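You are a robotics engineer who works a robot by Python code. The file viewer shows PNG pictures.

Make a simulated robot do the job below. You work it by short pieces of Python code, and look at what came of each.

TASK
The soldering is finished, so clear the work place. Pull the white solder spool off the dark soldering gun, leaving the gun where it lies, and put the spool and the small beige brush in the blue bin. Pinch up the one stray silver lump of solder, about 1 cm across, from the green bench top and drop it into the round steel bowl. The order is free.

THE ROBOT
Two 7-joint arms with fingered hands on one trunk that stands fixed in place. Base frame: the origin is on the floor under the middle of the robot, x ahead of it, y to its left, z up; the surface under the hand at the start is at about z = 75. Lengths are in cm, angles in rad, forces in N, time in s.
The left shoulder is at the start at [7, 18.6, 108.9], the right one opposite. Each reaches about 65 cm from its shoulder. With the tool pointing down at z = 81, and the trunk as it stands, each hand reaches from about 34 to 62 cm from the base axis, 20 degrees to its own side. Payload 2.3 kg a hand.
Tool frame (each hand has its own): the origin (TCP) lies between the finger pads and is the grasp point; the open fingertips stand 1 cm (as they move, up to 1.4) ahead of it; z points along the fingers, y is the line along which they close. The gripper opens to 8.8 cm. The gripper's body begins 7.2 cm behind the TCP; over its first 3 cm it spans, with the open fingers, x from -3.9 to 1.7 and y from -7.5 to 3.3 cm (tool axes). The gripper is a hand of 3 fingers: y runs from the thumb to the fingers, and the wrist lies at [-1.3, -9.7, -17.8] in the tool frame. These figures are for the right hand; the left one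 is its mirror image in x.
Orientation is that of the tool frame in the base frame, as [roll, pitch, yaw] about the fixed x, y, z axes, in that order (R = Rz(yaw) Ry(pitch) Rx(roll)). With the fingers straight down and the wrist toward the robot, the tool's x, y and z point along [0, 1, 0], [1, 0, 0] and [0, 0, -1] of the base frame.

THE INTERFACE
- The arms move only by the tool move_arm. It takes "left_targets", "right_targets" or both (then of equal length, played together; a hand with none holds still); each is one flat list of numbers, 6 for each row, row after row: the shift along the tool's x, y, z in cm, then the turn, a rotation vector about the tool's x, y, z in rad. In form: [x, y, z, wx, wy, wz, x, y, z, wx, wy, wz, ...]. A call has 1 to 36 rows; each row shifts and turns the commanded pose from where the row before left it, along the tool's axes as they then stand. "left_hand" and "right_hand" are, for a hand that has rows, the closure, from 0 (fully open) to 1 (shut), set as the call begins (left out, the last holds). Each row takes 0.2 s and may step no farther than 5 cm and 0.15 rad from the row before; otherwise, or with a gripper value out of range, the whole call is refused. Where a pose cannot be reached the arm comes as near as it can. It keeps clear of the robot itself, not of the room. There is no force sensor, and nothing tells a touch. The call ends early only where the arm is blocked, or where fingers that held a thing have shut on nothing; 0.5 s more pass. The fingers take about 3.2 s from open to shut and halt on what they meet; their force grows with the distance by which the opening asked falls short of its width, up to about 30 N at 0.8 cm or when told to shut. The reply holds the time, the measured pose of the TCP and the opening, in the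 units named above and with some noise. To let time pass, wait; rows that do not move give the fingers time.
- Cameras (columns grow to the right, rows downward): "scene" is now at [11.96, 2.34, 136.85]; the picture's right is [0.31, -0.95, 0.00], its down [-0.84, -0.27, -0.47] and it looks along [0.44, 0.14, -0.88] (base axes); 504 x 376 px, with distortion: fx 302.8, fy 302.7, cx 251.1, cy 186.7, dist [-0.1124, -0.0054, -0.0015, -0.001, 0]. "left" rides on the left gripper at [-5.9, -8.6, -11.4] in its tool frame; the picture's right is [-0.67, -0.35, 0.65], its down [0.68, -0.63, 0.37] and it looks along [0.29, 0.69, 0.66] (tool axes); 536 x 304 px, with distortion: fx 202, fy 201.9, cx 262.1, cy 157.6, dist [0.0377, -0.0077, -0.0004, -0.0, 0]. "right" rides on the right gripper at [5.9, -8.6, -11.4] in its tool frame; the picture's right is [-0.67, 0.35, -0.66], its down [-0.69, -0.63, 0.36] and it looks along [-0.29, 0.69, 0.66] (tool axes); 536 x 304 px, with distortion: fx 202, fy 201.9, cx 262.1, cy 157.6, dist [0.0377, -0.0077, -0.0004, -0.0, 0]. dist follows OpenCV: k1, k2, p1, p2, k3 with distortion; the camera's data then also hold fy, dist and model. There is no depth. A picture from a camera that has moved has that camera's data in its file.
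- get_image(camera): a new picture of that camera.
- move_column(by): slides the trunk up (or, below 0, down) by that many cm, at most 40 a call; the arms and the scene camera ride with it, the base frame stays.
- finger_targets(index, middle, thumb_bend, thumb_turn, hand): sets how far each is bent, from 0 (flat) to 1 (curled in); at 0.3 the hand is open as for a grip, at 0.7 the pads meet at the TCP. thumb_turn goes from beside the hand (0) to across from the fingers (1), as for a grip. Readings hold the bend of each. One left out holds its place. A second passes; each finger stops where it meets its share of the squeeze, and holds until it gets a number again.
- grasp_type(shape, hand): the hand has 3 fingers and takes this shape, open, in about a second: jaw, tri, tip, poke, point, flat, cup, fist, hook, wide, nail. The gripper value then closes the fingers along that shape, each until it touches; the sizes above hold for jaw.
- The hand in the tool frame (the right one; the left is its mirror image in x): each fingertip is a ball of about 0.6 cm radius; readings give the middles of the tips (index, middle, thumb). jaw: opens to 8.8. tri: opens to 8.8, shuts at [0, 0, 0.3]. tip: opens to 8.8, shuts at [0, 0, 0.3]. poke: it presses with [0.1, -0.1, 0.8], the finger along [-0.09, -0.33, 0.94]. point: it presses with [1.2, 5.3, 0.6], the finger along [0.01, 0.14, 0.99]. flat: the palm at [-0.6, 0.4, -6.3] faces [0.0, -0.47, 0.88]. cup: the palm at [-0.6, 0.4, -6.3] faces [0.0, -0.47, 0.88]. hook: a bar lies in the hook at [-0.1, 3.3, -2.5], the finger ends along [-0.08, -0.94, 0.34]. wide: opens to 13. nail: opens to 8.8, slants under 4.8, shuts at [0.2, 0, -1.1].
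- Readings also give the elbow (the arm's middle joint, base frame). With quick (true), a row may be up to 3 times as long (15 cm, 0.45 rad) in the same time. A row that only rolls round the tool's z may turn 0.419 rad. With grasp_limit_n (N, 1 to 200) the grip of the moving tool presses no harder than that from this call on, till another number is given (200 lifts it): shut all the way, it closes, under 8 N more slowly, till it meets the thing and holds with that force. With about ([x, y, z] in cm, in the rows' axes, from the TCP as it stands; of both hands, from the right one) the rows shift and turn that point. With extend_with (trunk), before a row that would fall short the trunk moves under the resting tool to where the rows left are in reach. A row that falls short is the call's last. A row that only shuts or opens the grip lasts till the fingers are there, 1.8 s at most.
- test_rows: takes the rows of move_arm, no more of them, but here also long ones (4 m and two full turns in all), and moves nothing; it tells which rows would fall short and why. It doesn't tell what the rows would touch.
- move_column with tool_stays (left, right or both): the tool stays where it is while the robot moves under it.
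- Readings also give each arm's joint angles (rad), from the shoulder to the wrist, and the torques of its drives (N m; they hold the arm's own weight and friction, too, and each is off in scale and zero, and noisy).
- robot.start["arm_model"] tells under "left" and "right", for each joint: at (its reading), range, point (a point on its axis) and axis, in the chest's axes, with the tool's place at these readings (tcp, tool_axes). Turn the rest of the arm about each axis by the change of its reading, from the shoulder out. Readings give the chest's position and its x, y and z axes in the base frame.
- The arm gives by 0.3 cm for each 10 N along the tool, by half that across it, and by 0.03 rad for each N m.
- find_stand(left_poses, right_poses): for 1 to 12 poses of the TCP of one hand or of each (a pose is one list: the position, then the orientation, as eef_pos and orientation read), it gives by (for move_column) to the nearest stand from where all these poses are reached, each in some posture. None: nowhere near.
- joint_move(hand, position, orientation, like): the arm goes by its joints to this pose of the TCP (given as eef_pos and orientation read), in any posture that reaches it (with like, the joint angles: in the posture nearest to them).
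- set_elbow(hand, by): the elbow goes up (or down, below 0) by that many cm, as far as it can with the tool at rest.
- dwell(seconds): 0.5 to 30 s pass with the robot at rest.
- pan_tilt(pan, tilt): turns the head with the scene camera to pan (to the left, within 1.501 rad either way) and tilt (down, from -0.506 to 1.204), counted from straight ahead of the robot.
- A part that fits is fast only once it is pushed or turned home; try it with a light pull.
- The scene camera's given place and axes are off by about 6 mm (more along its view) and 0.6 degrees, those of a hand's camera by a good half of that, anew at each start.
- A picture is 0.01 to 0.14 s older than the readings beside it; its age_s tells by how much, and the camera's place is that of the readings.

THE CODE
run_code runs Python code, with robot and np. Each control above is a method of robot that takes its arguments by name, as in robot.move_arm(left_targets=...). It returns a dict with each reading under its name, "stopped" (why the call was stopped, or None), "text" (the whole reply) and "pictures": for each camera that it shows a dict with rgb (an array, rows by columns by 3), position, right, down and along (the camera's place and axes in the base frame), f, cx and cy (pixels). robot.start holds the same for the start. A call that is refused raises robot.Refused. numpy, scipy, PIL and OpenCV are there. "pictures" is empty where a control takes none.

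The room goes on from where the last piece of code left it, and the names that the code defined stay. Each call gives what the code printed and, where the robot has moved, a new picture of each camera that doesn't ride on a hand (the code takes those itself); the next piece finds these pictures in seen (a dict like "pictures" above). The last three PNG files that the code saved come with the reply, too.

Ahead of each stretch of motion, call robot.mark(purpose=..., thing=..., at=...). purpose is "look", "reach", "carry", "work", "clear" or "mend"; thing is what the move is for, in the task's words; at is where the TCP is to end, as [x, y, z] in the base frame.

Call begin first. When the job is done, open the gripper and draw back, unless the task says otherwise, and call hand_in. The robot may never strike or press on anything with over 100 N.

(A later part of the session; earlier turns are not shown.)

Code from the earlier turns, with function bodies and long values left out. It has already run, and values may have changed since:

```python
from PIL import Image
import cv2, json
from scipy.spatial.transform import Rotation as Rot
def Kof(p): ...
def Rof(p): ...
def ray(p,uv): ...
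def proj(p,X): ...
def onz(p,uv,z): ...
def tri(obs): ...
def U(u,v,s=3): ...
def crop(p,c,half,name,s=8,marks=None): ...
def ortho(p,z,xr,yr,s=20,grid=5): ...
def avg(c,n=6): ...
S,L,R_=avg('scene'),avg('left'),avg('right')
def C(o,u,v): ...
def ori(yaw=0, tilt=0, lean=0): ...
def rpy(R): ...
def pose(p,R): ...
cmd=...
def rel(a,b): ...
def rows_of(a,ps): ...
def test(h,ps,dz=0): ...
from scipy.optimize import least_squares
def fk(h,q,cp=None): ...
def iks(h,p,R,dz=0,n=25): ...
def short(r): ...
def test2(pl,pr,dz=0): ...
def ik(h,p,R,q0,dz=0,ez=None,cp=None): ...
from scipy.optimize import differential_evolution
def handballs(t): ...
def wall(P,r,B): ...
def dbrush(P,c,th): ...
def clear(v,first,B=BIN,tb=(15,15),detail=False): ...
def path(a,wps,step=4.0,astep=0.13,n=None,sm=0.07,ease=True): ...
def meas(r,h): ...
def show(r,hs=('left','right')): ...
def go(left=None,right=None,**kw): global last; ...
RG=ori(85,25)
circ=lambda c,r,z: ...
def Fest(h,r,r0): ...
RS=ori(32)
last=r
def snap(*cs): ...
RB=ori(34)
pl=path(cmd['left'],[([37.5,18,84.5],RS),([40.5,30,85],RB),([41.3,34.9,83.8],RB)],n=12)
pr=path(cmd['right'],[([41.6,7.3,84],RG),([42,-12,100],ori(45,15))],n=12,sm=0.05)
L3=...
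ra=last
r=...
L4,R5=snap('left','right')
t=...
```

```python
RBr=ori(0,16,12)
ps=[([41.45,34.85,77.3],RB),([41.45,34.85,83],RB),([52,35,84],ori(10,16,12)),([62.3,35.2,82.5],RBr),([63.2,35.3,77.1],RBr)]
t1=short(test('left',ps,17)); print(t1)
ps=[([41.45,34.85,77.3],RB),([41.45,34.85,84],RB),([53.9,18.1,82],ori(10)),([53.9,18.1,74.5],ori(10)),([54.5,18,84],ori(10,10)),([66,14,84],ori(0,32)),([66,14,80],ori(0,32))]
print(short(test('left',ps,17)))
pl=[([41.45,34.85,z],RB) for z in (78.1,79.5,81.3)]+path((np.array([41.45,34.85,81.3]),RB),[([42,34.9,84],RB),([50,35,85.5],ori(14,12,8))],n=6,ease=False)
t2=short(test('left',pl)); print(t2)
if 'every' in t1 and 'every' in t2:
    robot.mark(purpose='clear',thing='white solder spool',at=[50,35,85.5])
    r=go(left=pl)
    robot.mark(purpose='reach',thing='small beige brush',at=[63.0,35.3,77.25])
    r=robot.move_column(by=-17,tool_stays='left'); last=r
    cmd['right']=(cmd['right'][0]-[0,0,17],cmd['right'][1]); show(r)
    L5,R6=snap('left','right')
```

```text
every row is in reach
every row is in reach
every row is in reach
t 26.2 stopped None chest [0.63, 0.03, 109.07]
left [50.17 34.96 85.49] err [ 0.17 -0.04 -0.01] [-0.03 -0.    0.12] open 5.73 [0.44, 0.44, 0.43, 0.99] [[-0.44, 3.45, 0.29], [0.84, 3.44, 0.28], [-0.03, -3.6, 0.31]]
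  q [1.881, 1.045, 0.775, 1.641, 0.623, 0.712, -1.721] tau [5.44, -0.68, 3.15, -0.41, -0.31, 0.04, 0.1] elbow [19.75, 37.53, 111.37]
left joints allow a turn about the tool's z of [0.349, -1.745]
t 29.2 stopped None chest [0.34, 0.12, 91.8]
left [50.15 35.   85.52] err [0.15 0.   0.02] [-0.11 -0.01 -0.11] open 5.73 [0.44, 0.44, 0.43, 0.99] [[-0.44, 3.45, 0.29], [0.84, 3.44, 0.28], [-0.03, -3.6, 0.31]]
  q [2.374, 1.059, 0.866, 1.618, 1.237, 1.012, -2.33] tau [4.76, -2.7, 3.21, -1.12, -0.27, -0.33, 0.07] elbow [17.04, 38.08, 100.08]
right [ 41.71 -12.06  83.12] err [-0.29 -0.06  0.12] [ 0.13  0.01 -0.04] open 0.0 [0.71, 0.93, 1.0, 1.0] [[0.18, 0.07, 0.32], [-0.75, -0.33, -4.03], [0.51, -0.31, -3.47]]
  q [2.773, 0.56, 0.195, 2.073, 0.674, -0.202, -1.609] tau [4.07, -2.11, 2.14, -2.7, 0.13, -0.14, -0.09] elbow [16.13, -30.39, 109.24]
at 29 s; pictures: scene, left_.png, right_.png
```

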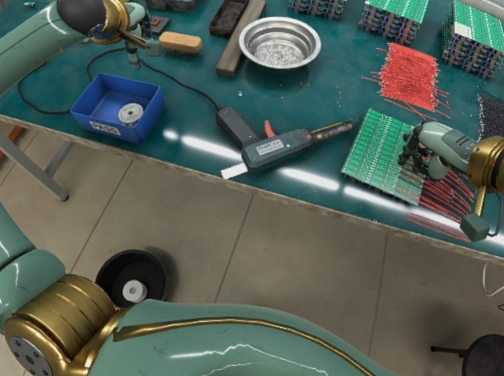

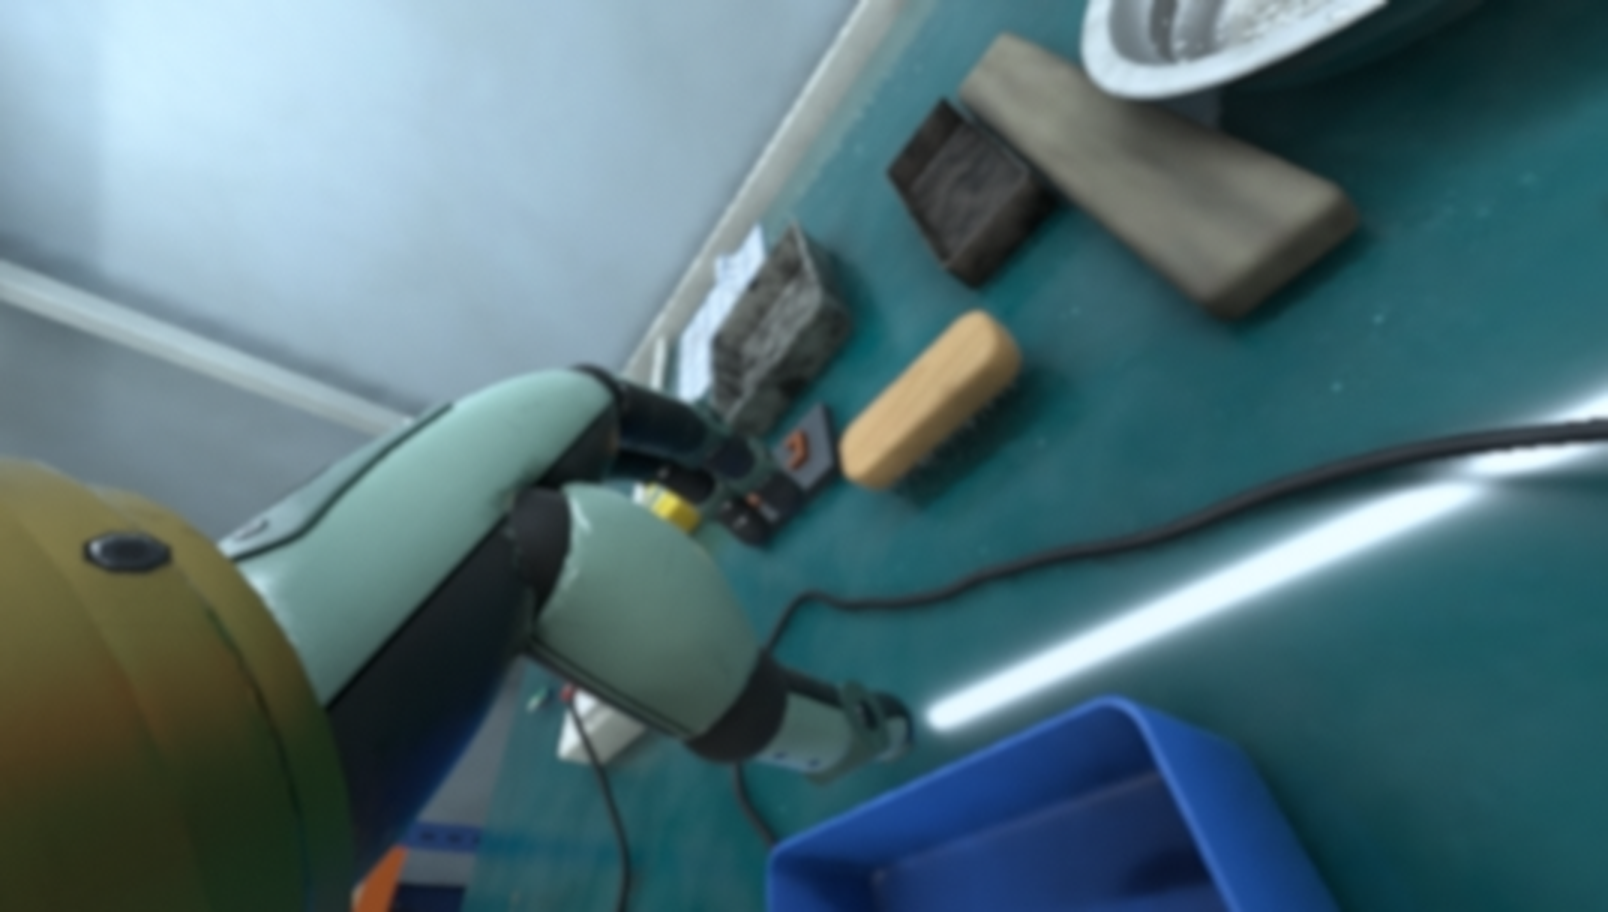

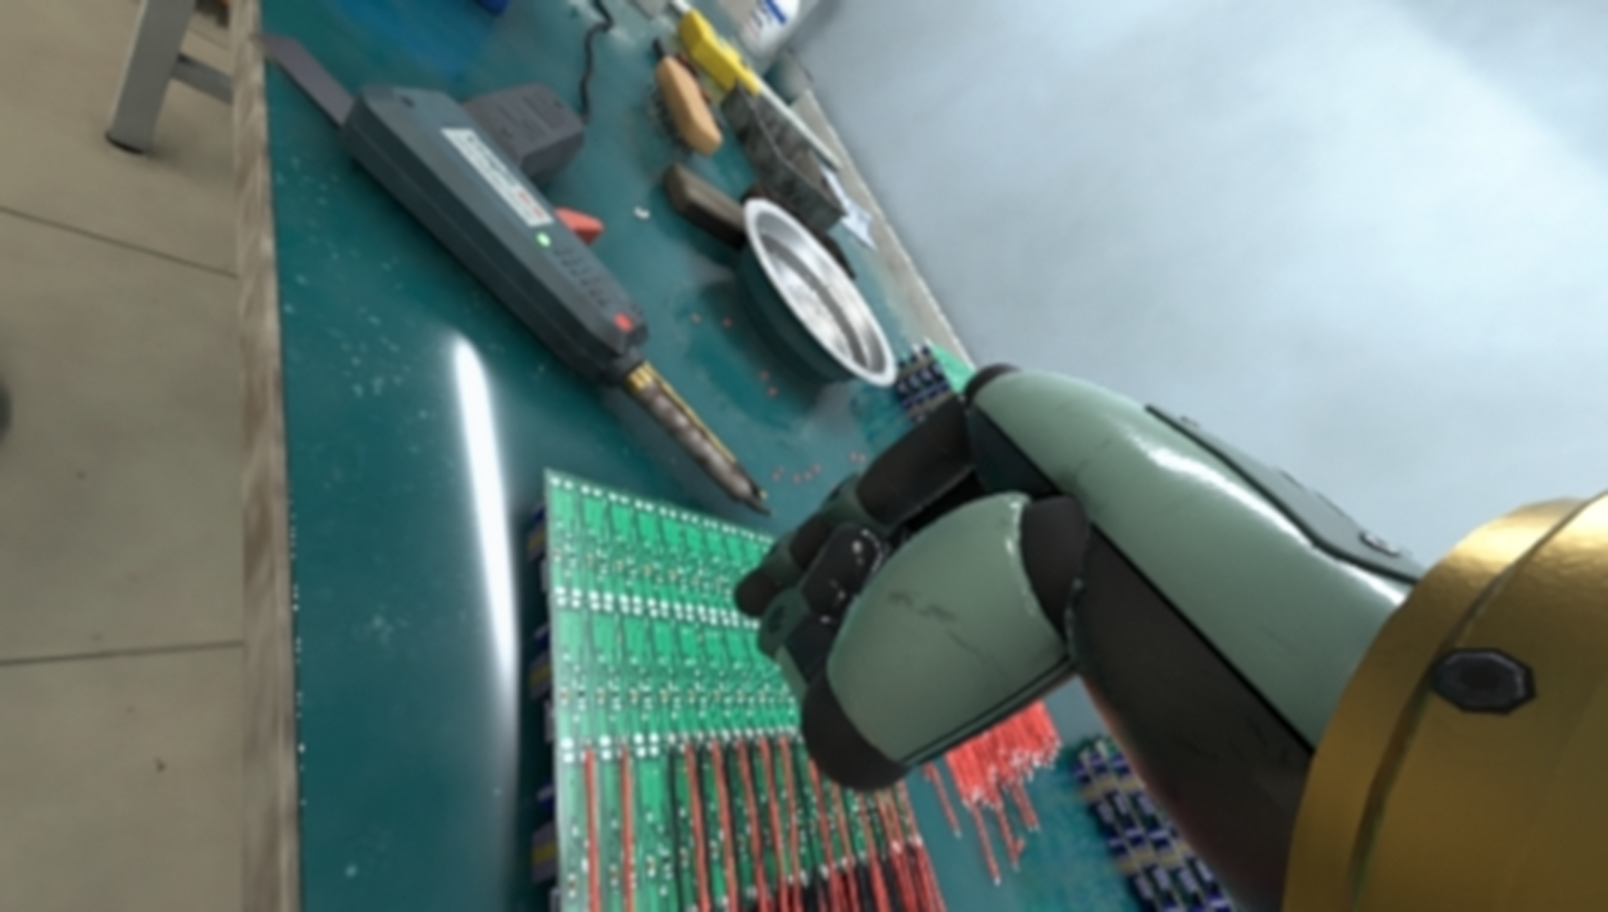

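```python
pl=path(cmd['left'],[([62.6,35.25,82.5],RBr),([63.0,35.25,79.0],RBr)],step=3.5)+[([63.0,35.25,78.1],RBr),([63.0,35.25,77.4],RBr)]
print([p[0] for p in pl]); t=short(test('left',pl)); print(t)
if 'every' in t:
    r=go(left=pl)
    L6,R6=snap('left','right')
    Image.fromarray(np.hstack([ortho(p,78.1,(56,68),(28,42),40,1) for p in (L5,L6)])).save('o1.png')
```

```text
[array([51.46, 35.03, 85.15]), array([54.37, 35.09, 84.46]), array([57.28, 35.14, 83.77]), array([60.19, 35.2 , 83.07]), array([62.45, 35.25, 81.79]), array([62.89, 35.25, 79.89]), array([63.  , 35.25, 79.  ]), [63.0, 35.25, 78.1], [63.0, 35.25, 77.4]]
left hand would fall short: row 5 (row 5: joint 7 at its end (1 is at the shoulder); short by 2.0 cm and 0.035 rad; another posture of the arm reaches the last pose; with extend_with the robot looks for a place from which the rows are in reach)
at 29 s; pictures: scene
```

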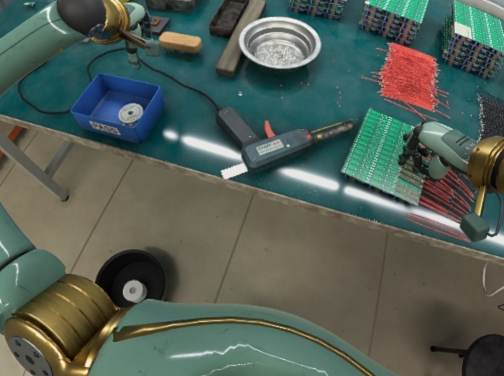

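```python
cp=np.array(last['chest position']); qn=last['left_joint angles']
for (y0,t0,l0),(t,l) in [((4,22,12),(16,12)),((6,20,8),(16,12)),((4,22,10),(17,10)),((4,22,6),(18,6)),((4,22,16),(15,16)),((0,20,12),(20,12))]:
    Rg=ori(0,t,l)
    pl=path(cmd['left'],[([62.5,35.25,82],ori(y0,t0,l0)),([63.0,35.25,79.0],Rg)],step=3.5)+[([63.0,35.25,78.1],Rg),([63.0,35.25,77.4],Rg)]
    print(y0,t0,l0,t,l,short(test('left',pl)),*ik('left',np.array([63,35.25,77.4]),Rg,qn,cp=cp))
```

```text
4 22 12 16 12 left hand would fall short: row 6, 7 (row 6: joint 7 at its end (1 is at the shoulder); short by 1.0 cm and 0.035 rad; another posture of the arm reaches the last pose; with extend_with the robot looks for a place from which the rows are in reach) [ 1.7   0.63  1.14  0.67  1.57  0.49 -3.  ] [26.63 30.22 93.29] 1.27
6 20 8 16 12 left hand would fall short: row 6, 7 (row 6: joint 7 at its end (1 is at the shoulder); short by 1.4 cm and 0.052 rad; another posture of the arm reaches the last pose; with extend_with the robot looks for a place from which the rows are in reach) [ 1.7   0.63  1.14  0.67  1.57  0.49 -3.  ] [26.63 30.22 93.29] 1.27
4 22 10 17 10 left hand would fall short: row 6, 7 (row 6: joint 7 at its end (1 is at the shoulder); short by 1.2 cm and 0.035 rad; another posture of the arm reaches the last pose; with extend_with the robot looks for a place from which the rows are in reach) [ 1.68  0.65  1.18  0.69  1.57  0.48 -3.  ] [26.38 30.66 93.11] 1.31
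4 22 6 18 6 left hand would fall short: row 6, 7 (row 6: joint 7 at its end (1 is at the shoulder); short by 1.8 cm and 0.052 rad; another posture of the arm reaches the last pose; with extend_with the robot looks for a place from which the rows are in reach) [ 1.66  0.69  1.25  0.71  1.57  0.47 -3.  ] [25.96 31.33 92.73] 1.56
4 22 16 15 16 left hand would fall short: row 6, 7 (row 6: joint 7 at its end (1 is at the shoulder); short by 0.6 cm and 0.017 rad; another posture of the arm reaches the last pose; with extend_with the robot looks for a place from which the rows are in reach) [ 1.71  0.58  1.07  0.64  1.57  0.5  -3.  ] [27.06 29.42 93.54] 1.03
0 20 12 20 12 left hand would fall short: row 5, 6 (row 5: joint 7 at its end (1 is at the shoulder); short by 0.6 cm and 0.017 rad; another posture of the arm reaches the last pose; with extend_with the robot looks for a place from which the rows are in reach) [ 1.69  0.66  1.13  0.71  1.57  0.41 -3.  ] [26.26 30.85 93.08] 0.71
at 29 s; pictures: scene
```

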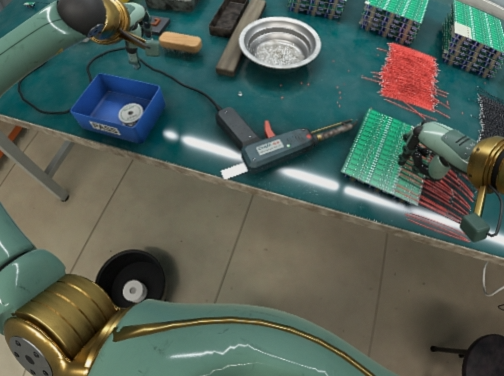

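```python
qf=[1.8,0.6,1.0,0.8,-1.5,-0.5,0.1]
for hp,Rh in [(np.array([62.3,35.25,83.]),RBr),(np.array([61.8,35.25,84.]),ori(0,18,12))]:
    q1,e,c=ik('left',hp,Rh,qf,cp=cp); print(q1,e,c)
    for s in np.linspace(0,1,11):
        a,b,pts,_=fk('left',np.array(qn)+(q1-qn)*s,cp); print(round(s,1),a,b[:,2],b@[0,-3.6,.3]+a,b@[-5.9,-8.6,-11.4]+a)
    print(robot.find_stand(left_poses=[pose(hp,Rh)])['text'])
print(ik('left',np.array([63,35.25,77.4]),RBr,q1,cp=cp))
```

```text
[ 1.76  0.49  1.24  0.32 -1.25 -0.71 -0.31] [27.85 27.43 95.01] 0.0
0.0 [49.58 34.89 85.63] [ 0.17  0.18 -0.97] [46.2  34.19 84.58] [40.8  25.34 94.02]
0.1 [54.69 36.65 90.21] [ 0.42  0.23 -0.88] [51.77 35.84 88.25] [44.5  26.38 95.62]
0.2 [58.51 37.07 94.81] [ 0.62  0.25 -0.74] [56.12 36.4  92.18] [47.15 26.89 97.28]
0.3 [61.21 36.2  98.54] [ 0.76  0.22 -0.61] [59.29 35.81 95.51] [48.89 26.88 98.49]
0.4 [ 63.1   34.42 100.73] [ 0.84  0.16 -0.52] [61.48 34.37 97.5 ] [49.93 26.54 98.93]
0.5 [ 64.43  32.35 101.02] [ 0.87  0.09 -0.49] [62.89 32.66 97.76] [50.49 26.16 98.54]
0.6 [65.34 30.68 99.42] [ 0.84  0.03 -0.54] [63.67 31.31 96.28] [50.75 25.96 97.46]
0.7 [65.79 29.96 96.25] [ 0.77  0.02 -0.64] [63.79 30.82 93.37] [50.85 26.04 95.92]
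0.8 [65.6  30.52 92.05] [ 0.65  0.05 -0.76] [63.13 31.44 89.58] [50.86 26.4  94.13]
0.9 [64.52 32.37 87.43] [ 0.48  0.12 -0.87] [61.54 33.11 85.52] [50.86 26.96 92.21]
1.0 [62.3  35.25 83.  ] [ 0.28  0.2  -0.94] [58.92 35.52 81.75] [50.89 27.69 90.17]
by: None
[ 1.85  0.63  1.14  0.61 -1.35 -0.64 -0.11] [26.16 30.22 96.32] 0.0
0.0 [49.58 34.89 85.63] [ 0.17  0.18 -0.97] [46.2  34.19 84.58] [40.8  25.34 94.02]
0.1 [54.34 36.5  89.85] [ 0.42  0.22 -0.88] [51.41 35.67 87.91] [44.17 26.26 95.37]
0.2 [57.89 36.76 94.13] [ 0.62  0.23 -0.75] [55.49 36.04 91.53] [46.52 26.66 96.84]
0.3 [60.4  35.72 97.61] [ 0.76  0.19 -0.62] [58.45 35.26 94.6 ] [47.96 26.56 97.92]
0.4 [62.09 33.77 99.62] [ 0.84  0.12 -0.53] [60.42 33.64 96.42] [48.71 26.15 98.3 ]
0.5 [63.2  31.55 99.83] [ 0.86  0.04 -0.51] [61.61 31.77 96.59] [49.02 25.74 97.92]
0.6 [63.9  29.78 98.25] [ 0.83 -0.02 -0.56] [62.16 30.32 95.13] [49.1  25.55 96.92]
0.7 [64.21 29.06 95.26] [ 0.75 -0.04 -0.66] [62.15 29.85 92.4 ] [49.13 25.68 95.55]
0.8 [64.05 29.74 91.44] [ 0.64  0.   -0.77] [61.55 30.62 88.99] [49.25 26.11 94.02]
0.9 [63.29 31.88 87.48] [ 0.48  0.09 -0.87] [60.33 32.62 85.55] [49.56 26.81 92.42]
1.0 [61.8  35.25 84.  ] [ 0.31  0.2  -0.93] [58.47 35.54 82.63] [50.1  27.78 90.78]
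by: None
(array([ 1.59,  0.44,  1.38,  0.21, -1.28, -0.61, -0.4 ]), array([28.55, 26.25, 91.74]), 0.19)
at 29 s; pictures: scene
```

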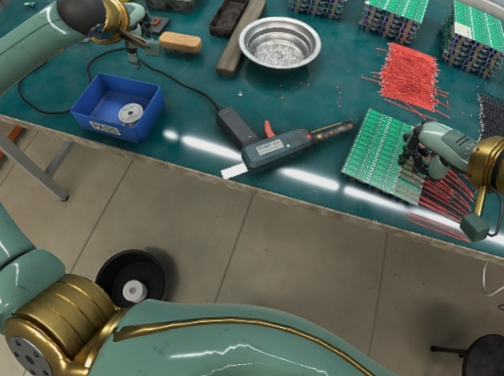

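```python
for y,t,l in [(4,16,14),(6,16,14),(8,16,14),(6,16,18),(8,15,18),(6,18,12),(8,17,12),(10,16,14)]:
    Rg=ori(y,t,l)
    pl=path(cmd['left'],[([62.5,35.25,82],ori(y+3,t+3,l)),([63.0,35.25,79.0],Rg)],step=3.5)+[([63.0,35.25,78.1],Rg),([63.0,35.25,77.4],Rg)]
    up=[([62.9,35.25,78.4],Rg),([62.3,35.25,80],ori(y+2,t+1,l)),([58,36,84],ori(y+12,t,l))]
    print(y,t,l,short(test('left',pl+up))[:130],*ik('left',np.array([63,35.25,77.4]),Rg,qn,cp=cp),'grip axis',np.degrees(np.arctan2(Rg[1,1],Rg[0,1])).round(1))
```

```text
4 16 14 left hand would fall short: row 7, 8, 9 (row 7: joint 7 at its end (1 is at the shoulder); short by 0.9 cm and 0.017 rad; another  [ 1.68  0.55  1.14  0.55  1.57  0.54 -3.  ] [27.49 28.67 93.01] 0.52 grip axis 0.0
6 16 14 every row is in reach [ 1.66  0.51  1.16  0.49  1.57  0.56 -3.  ] [27.86 27.92 92.79] 0.3 grip axis 2.0
8 16 14 every row is in reach [ 1.65  0.47  1.17  0.42  1.57  0.58 -3.  ] [28.23 27.06 92.54] 0.13 grip axis 4.0
6 16 18 every row is in reach [ 1.67  0.47  1.1   0.45  1.57  0.56 -3.  ] [28.21 27.09 92.77] 0.06 grip axis 0.9
8 15 18 every row is in reach [ 1.65  0.42  1.11  0.37  1.57  0.6  -3.  ] [28.61 26.04 92.48] 0.14 grip axis 3.3
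6 18 12 every row is in reach [ 1.65  0.55  1.19  0.52  1.57  0.52 -3.  ] [27.53 28.62 92.65] 0.09 grip axis 2.1
8 17 12 every row is in reach [ 1.64  0.5   1.21  0.44  1.57  0.56 -3.  ] [28.   27.62 92.49] 0.05 grip axis 4.4
10 16 14 every row is in reach [ 1.63  0.43  1.18  0.34  1.57  0.6  -3.  ] [28.6  26.09 92.26] 0.02 grip axis 6.0
at 29 s; pictures: scene
```

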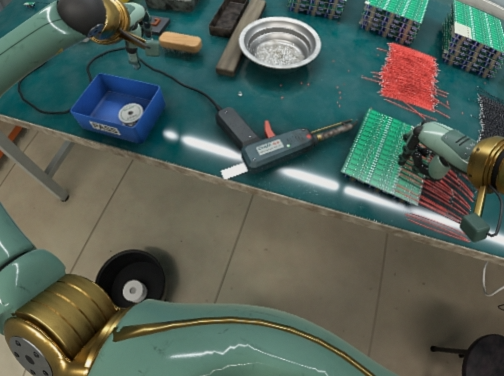

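```python
RBr=ori(7,17,15)
pl=path(cmd['left'],[([62.5,35.25,82],ori(10,20,15)),([63.0,35.25,79.0],RBr)],step=3.5)+[([63.0,35.25,78.1],RBr),([63.0,35.25,77.4],RBr)]
t=short(test('left',pl)); print(t)
if 'every' in t:
    r=go(left=pl)
    L6,R6=snap('left','right')
    Image.fromarray(np.hstack([ortho(p,78.1,(56,68),(28,42),40,1) for p in (L5,L6)])).save('o1.png')
    m=meas(r,'left'); print(np.array(r['left_fingertips'])@m[1].T+m[0])
```

```text
every row is in reach
t 31.5 stopped None chest [0.64, 0.05, 91.9]
left [63.37 35.37 77.41] err [0.37 0.12 0.01] [-0.01  0.1   0.09] open 5.75 [0.44, 0.44, 0.43, 0.99] [[-0.44, 3.45, 0.29], [0.84, 3.44, 0.28], [-0.03, -3.6, 0.31]]
  q [1.716, 0.531, 1.018, 0.578, 1.56, 0.522, -2.871] tau [8.28, -0.23, 1.7, -1.23, -0.09, -0.4, 0.07] elbow [27.65, 28.46, 93.78]
left joints allow a turn about the tool's z of [0.0, 0.0]
[[66.8  35.17 78.  ]
 [66.64 36.39 78.34]
 [60.   35.29 76.1 ]]
at 31 s; pictures: scene, left_.png, right_.png, o1.png
```

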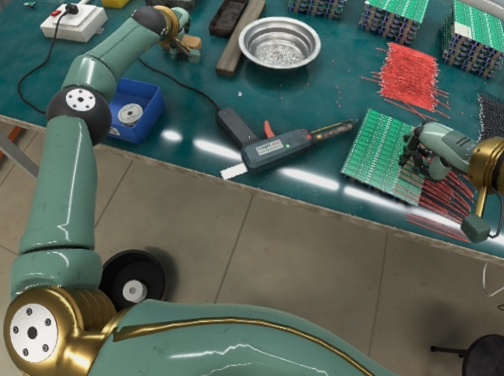

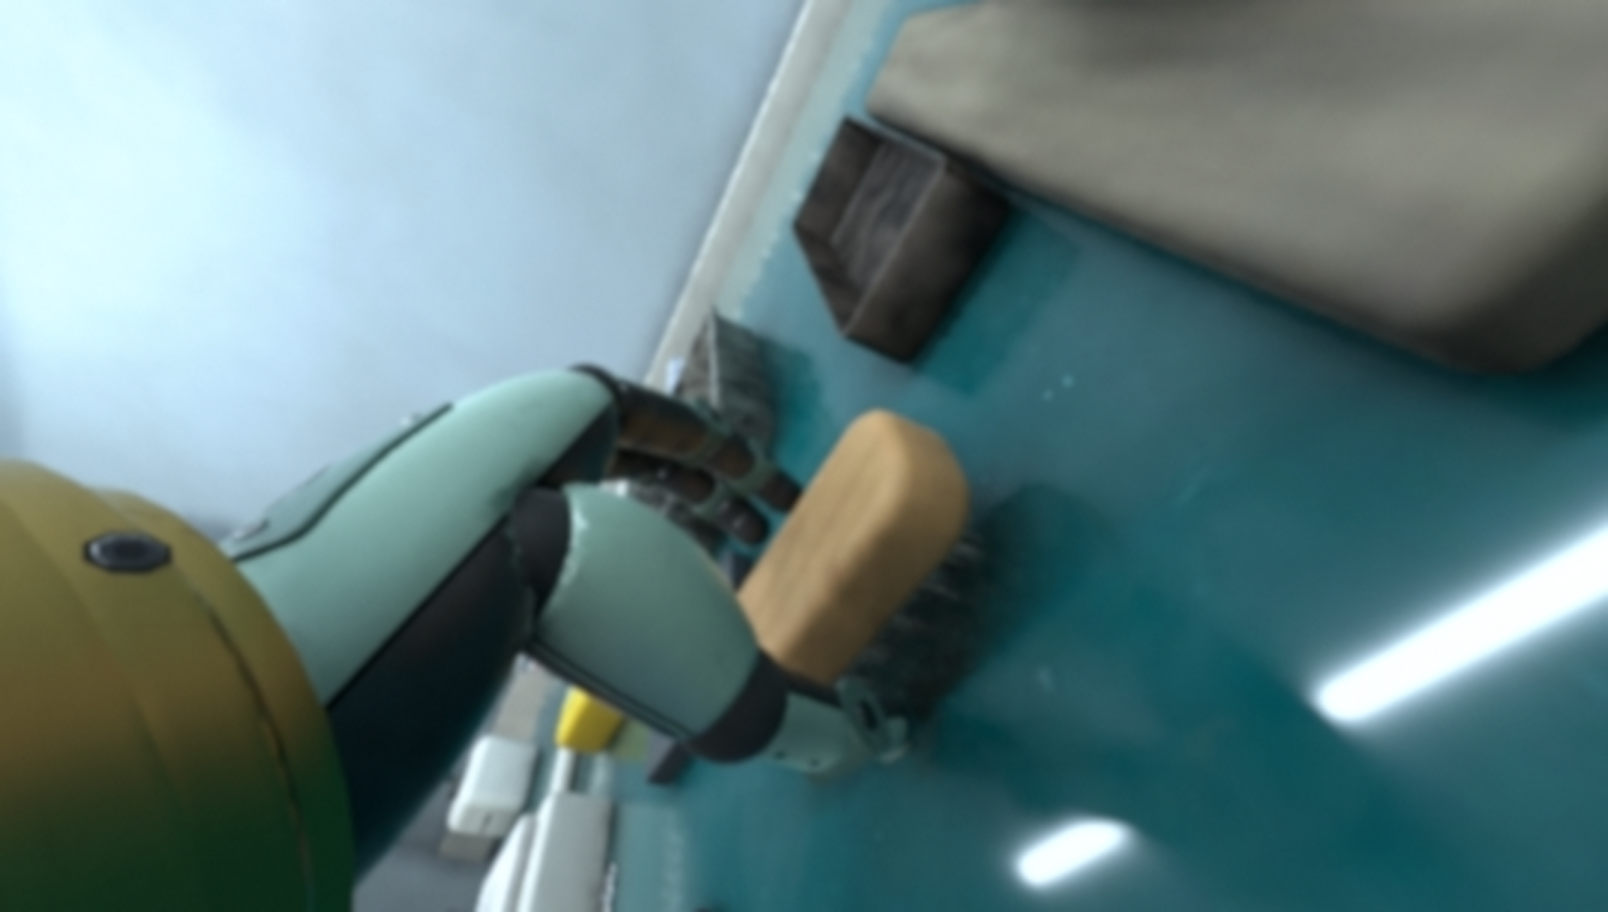

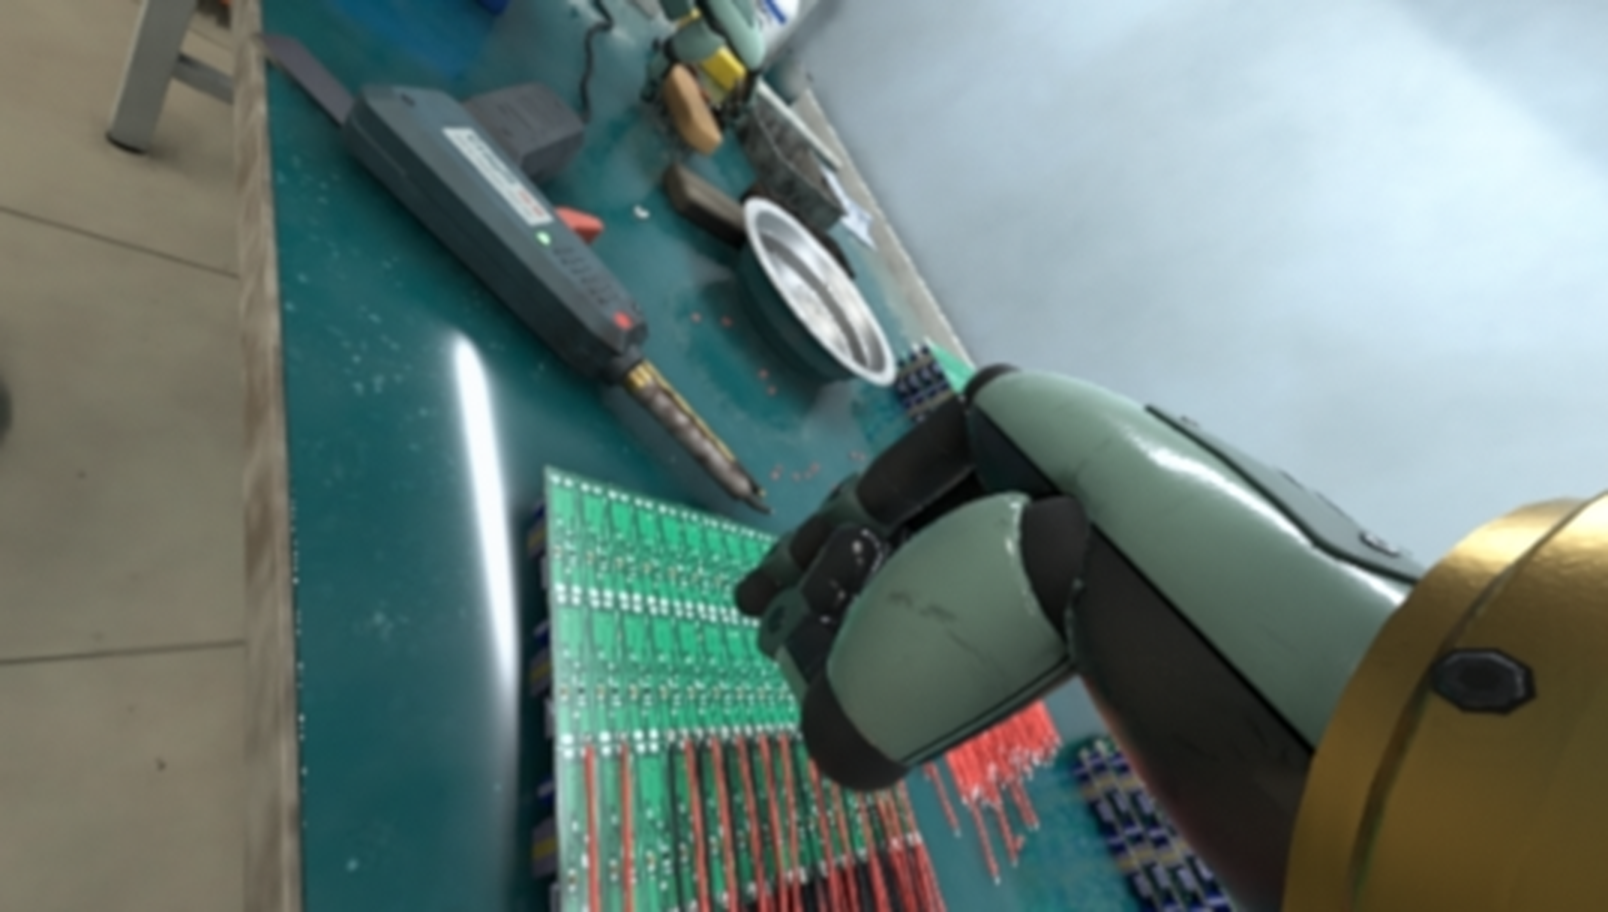

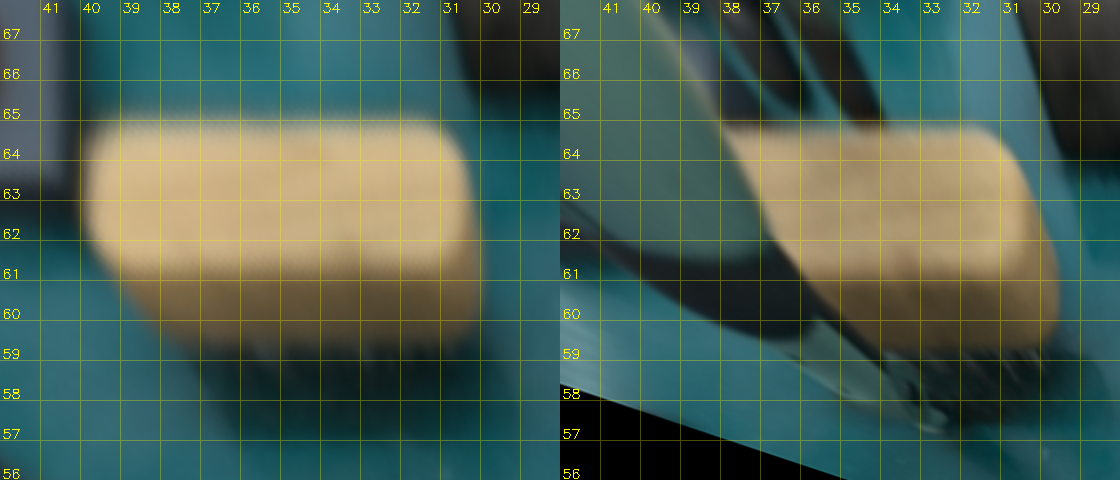

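```python
r=go(left=[([62.85,35.1,77.25],RBr)]+[([62.8,35.05,77.15],RBr)]*5,left_hand=1.0,grasp_limit_n=12)
L7,=snap('left'); m=meas(r,'left'); print(np.array(r['left_fingertips'])@m[1].T+m[0])
```

```text
t 33.2 stopped None chest [0.65, 0.06, 91.9]
left [62.98 35.12 77.08] err [ 0.18  0.07 -0.07] [-0.01  0.1   0.09] open 2.97 [0.59, 0.57, 0.55, 1.0] [[-0.56, 1.77, 0.36], [1.0, 2.07, 0.33], [0.01, -2.31, 0.24]]
  q [1.731, 0.548, 0.988, 0.634, 1.518, 0.513, -2.801] tau [8.29, 0.04, 1.76, -1.34, -0.15, -0.48, 0.08] elbow [27.37, 28.76, 94.09]
left joints allow a turn about the tool's z of [0.0, 0.0]
[[64.84 34.76 77.1 ]
 [64.93 36.25 77.62]
 [60.83 35.11 76.21]]
at 33 s; pictures: scene, left_.png
```

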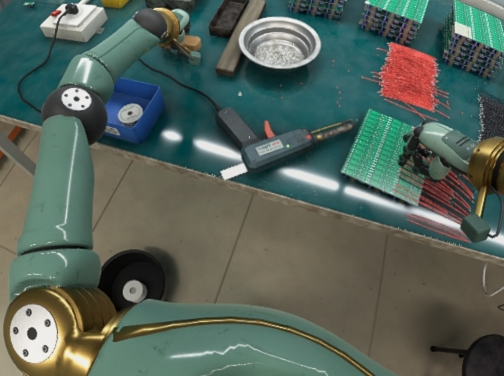

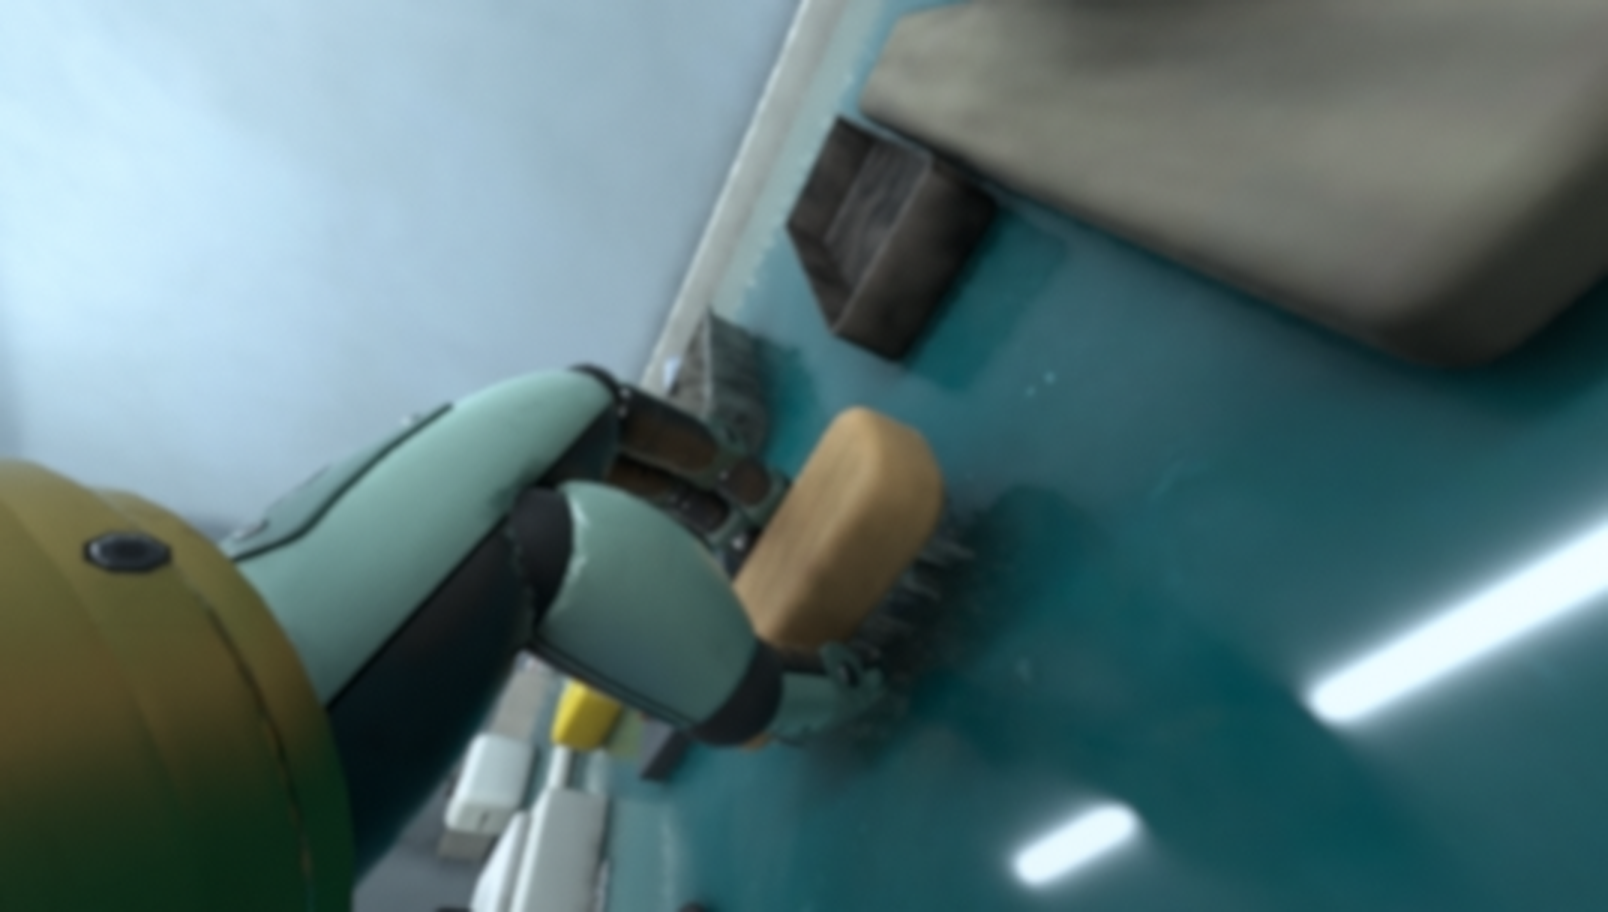

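```python
RBb=ori(57,17,15)
pl=[([62.75,35.05,77.9],RBr),([62.4,35.1,79.3],ori(8,17,15))]
pl+=path(pl[-1],[([59,35.8,83.5],ori(18,17,15)),([47,39.3,85.5],ori(50,17,15)),([41.9,40.4,84],RBb)],step=3.5)
t=short(test('left',pl+[([41.9,40.4,77.5],RBb)])); print(t,len(pl))
if 'every' in t:
    robot.mark(purpose='carry',thing='small beige brush to the blue bin',at=[41.9,40.4,77.6])
    r=go(left=pl)
    L8,S8=snap('left','scene')
    Image.fromarray(np.hstack([ortho(L8,z,(34,49),(29,47),36,1) for z in (80.2,77.6)])).save('o1.png')
```

```text
every row is in reach 11
t 35.8 stopped None chest [0.45, 0.05, 91.97]
left [42.1  40.55 84.01] err [0.2  0.15 0.01] [-0.21 -0.26  0.3 ] open 2.92 [0.59, 0.57, 0.55, 1.0] [[-0.56, 1.77, 0.36], [1.07, 2.01, 0.39], [0.01, -2.31, 0.24]]
  q [2.487, 0.962, 0.62, 1.834, 1.058, 1.585, -1.587] tau [4.44, -3.16, 3.04, -1.36, -0.47, 0.13, 0.03] elbow [17.24, 36.51, 101.97]
left joints allow a turn about the tool's z of [1.047, -1.571]
at 36 s; pictures: scene, left_.png, scene_.png, o1.png
```

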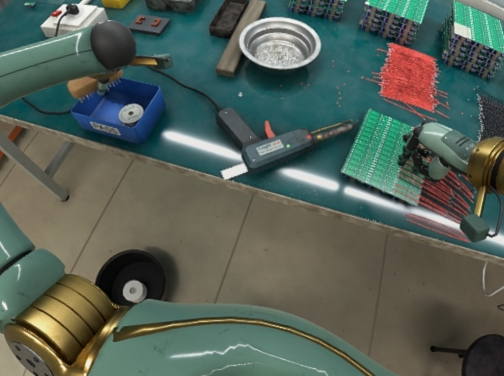

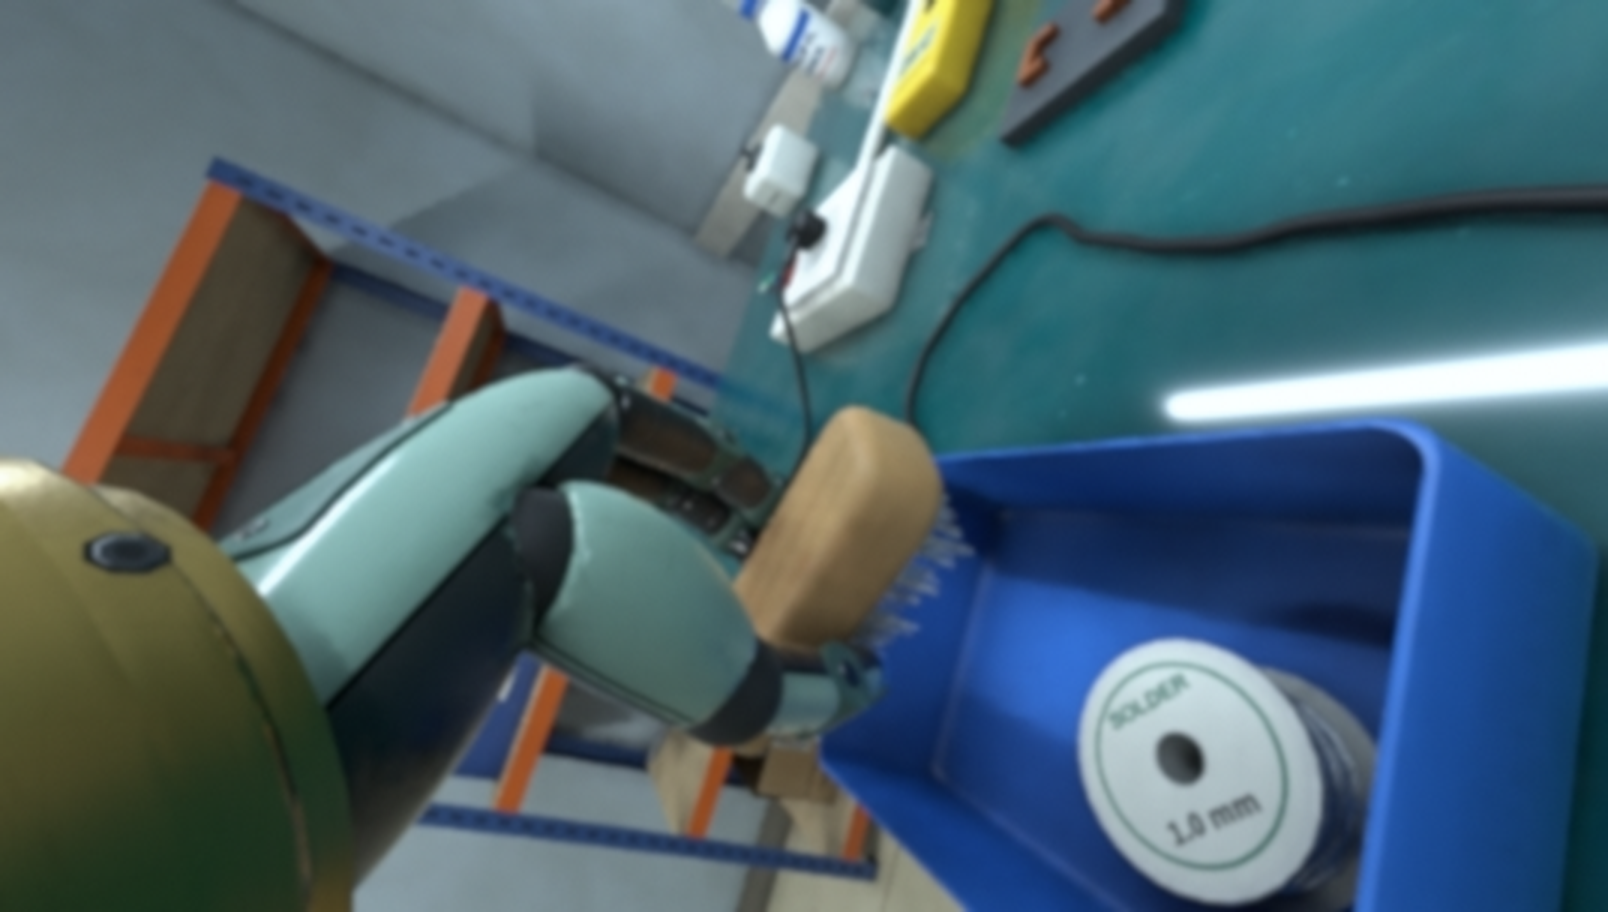

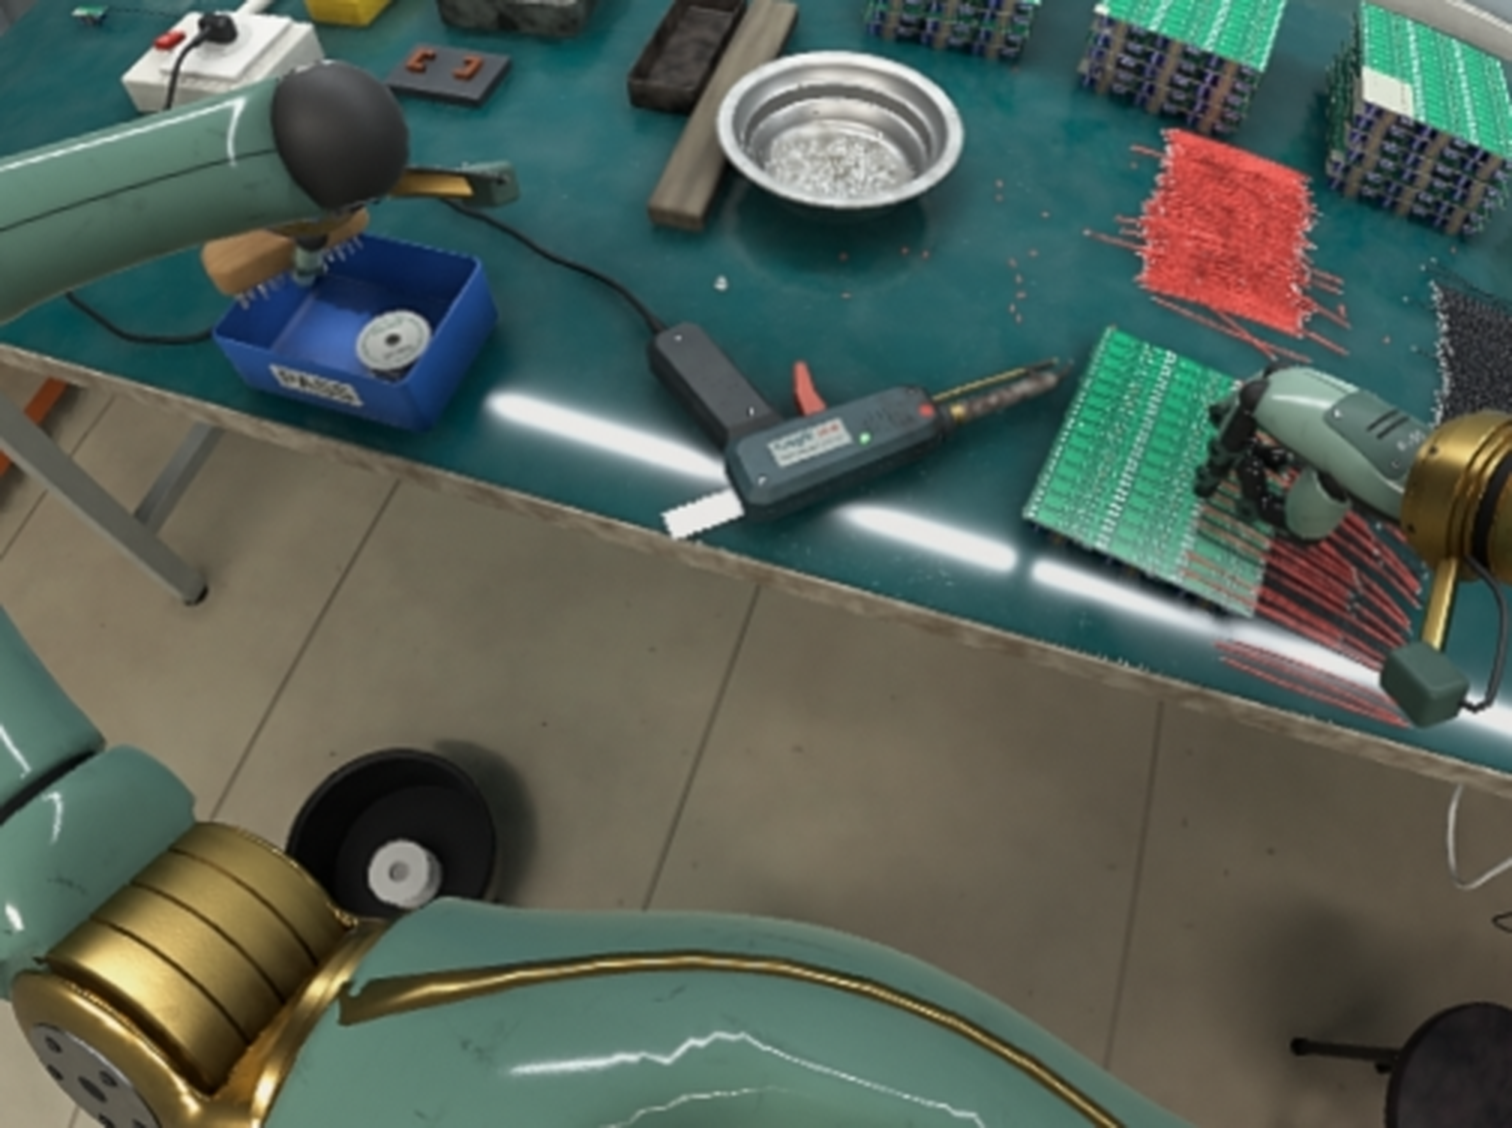

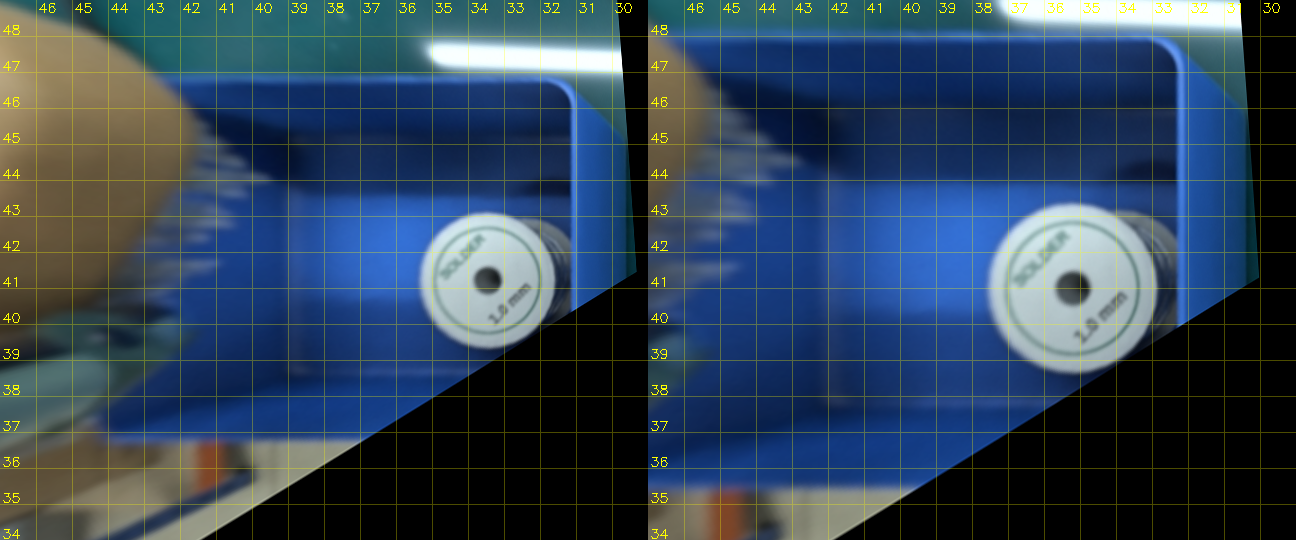

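```python
def bmodel(w=3.55,l=9.5,rr=1.1,h=1.5):
    P=[]
    for sx,sy,a0 in [(1,1,0),(-1,1,90),(-1,-1,180),(1,-1,270)]:
        for a in np.radians(np.linspace(a0,a0+90,7)): P.append([sx*(w/2-rr)+rr*np.cos(a),sy*(l/2-rr)+rr*np.sin(a)])
    P=np.array(P); return np.vstack([np.c_[P,np.full(len(P),h/2)],np.c_[P,np.full(len(P),-h/2)]])
BM=bmodel()
eL=[U(*q) for q in [(737,582),(780,505),(825,425),(852,406),(905,424),(932,455),(943,495),(925,535),(885,590),(850,637)]]
eS=[U(*q) for q in [(203,255),(208,275),(222,292),(245,289),(285,269),(345,242),(365,229),(369,217)]]
def hd(p,X,pts):
    h=cv2.convexHull(proj(p,X).astype('f4')); return [cv2.pointPolygonTest(h,(float(a),float(b)),True) for a,b in pts]
m=meas(last,'left'); Rb0=Rot.from_euler('z',50,degrees=True).as_matrix(); c0=m[0]+[0,0,.3]
def bp(v): return BM@(Rb0@Rot.from_rotvec(v[3:6]).as_matrix()).T+c0+v[:3]
f=lambda v:np.r_[hd(L8,bp(v-1),eL),hd(S8,bp(v-1)+v[6:]-1,eS),(v[6:]-1)*2,(v[:3]-1)*.5,(v[3:6]-1)*2]
s=least_squares(f,np.ones(9),diff_step=3e-3); v=s.x-1; print(v[:3],np.degrees(v[3:6]),v[6:],s.fun)
Bt=(bp(v)-m[0])@m[1]
HB=handballs(2.75)
def cl(x,y,yaw,z=77.6):
    R=ori(yaw,17,15); B=Bt@R.T+[x,y,z]; H=HB[:,:3]@R.T+[x,y,z]; Bn=[36.9,46.75,31.3,44.55,80.2]
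    hull=cv2.convexHull(B[:,:2].astype('f4'))
    d=np.hypot(H[:,0]-41,H[:,1]-35.2)-2.37; up=H[:,2]-77.6
    return np.array([wall(B,0,Bn),wall(H,HB[:,3],Bn),-cv2.pointPolygonTest(hull,(41.,35.2),True)-2.37,np.min(np.hypot(np.maximum(d,0),np.maximum(up,0))-HB[:,3])])
s=differential_evolution(lambda v:-cl(*v).min(),[(40,44),(38,43),(30,80)],seed=0,polish=False); print(s.x,cl(*s.x))
crop(L8,(280,185),60,'c1.png',8,proj(L8,bp(v)))
```

```text
[-0.24  0.33 -0.3 ] [-2.53 -5.2   1.43] [-0.   -0.03  0.11] [ 0.33 -0.06 -0.37  0.44  0.22 -0.39 -0.42  0.46  0.08 -0.02  0.58 -0.68
 -0.39  0.61  0.53 -0.49 -0.24 -0.39 -0.01 -0.06  0.23 -0.12  0.16 -0.15
 -0.09 -0.18  0.05]
[41.34 40.25 53.48] [-0.1   0.96 -0.1  -0.1 ]
c1.png origin 220 125 scale 8
at 36 s; pictures: c1.png
```

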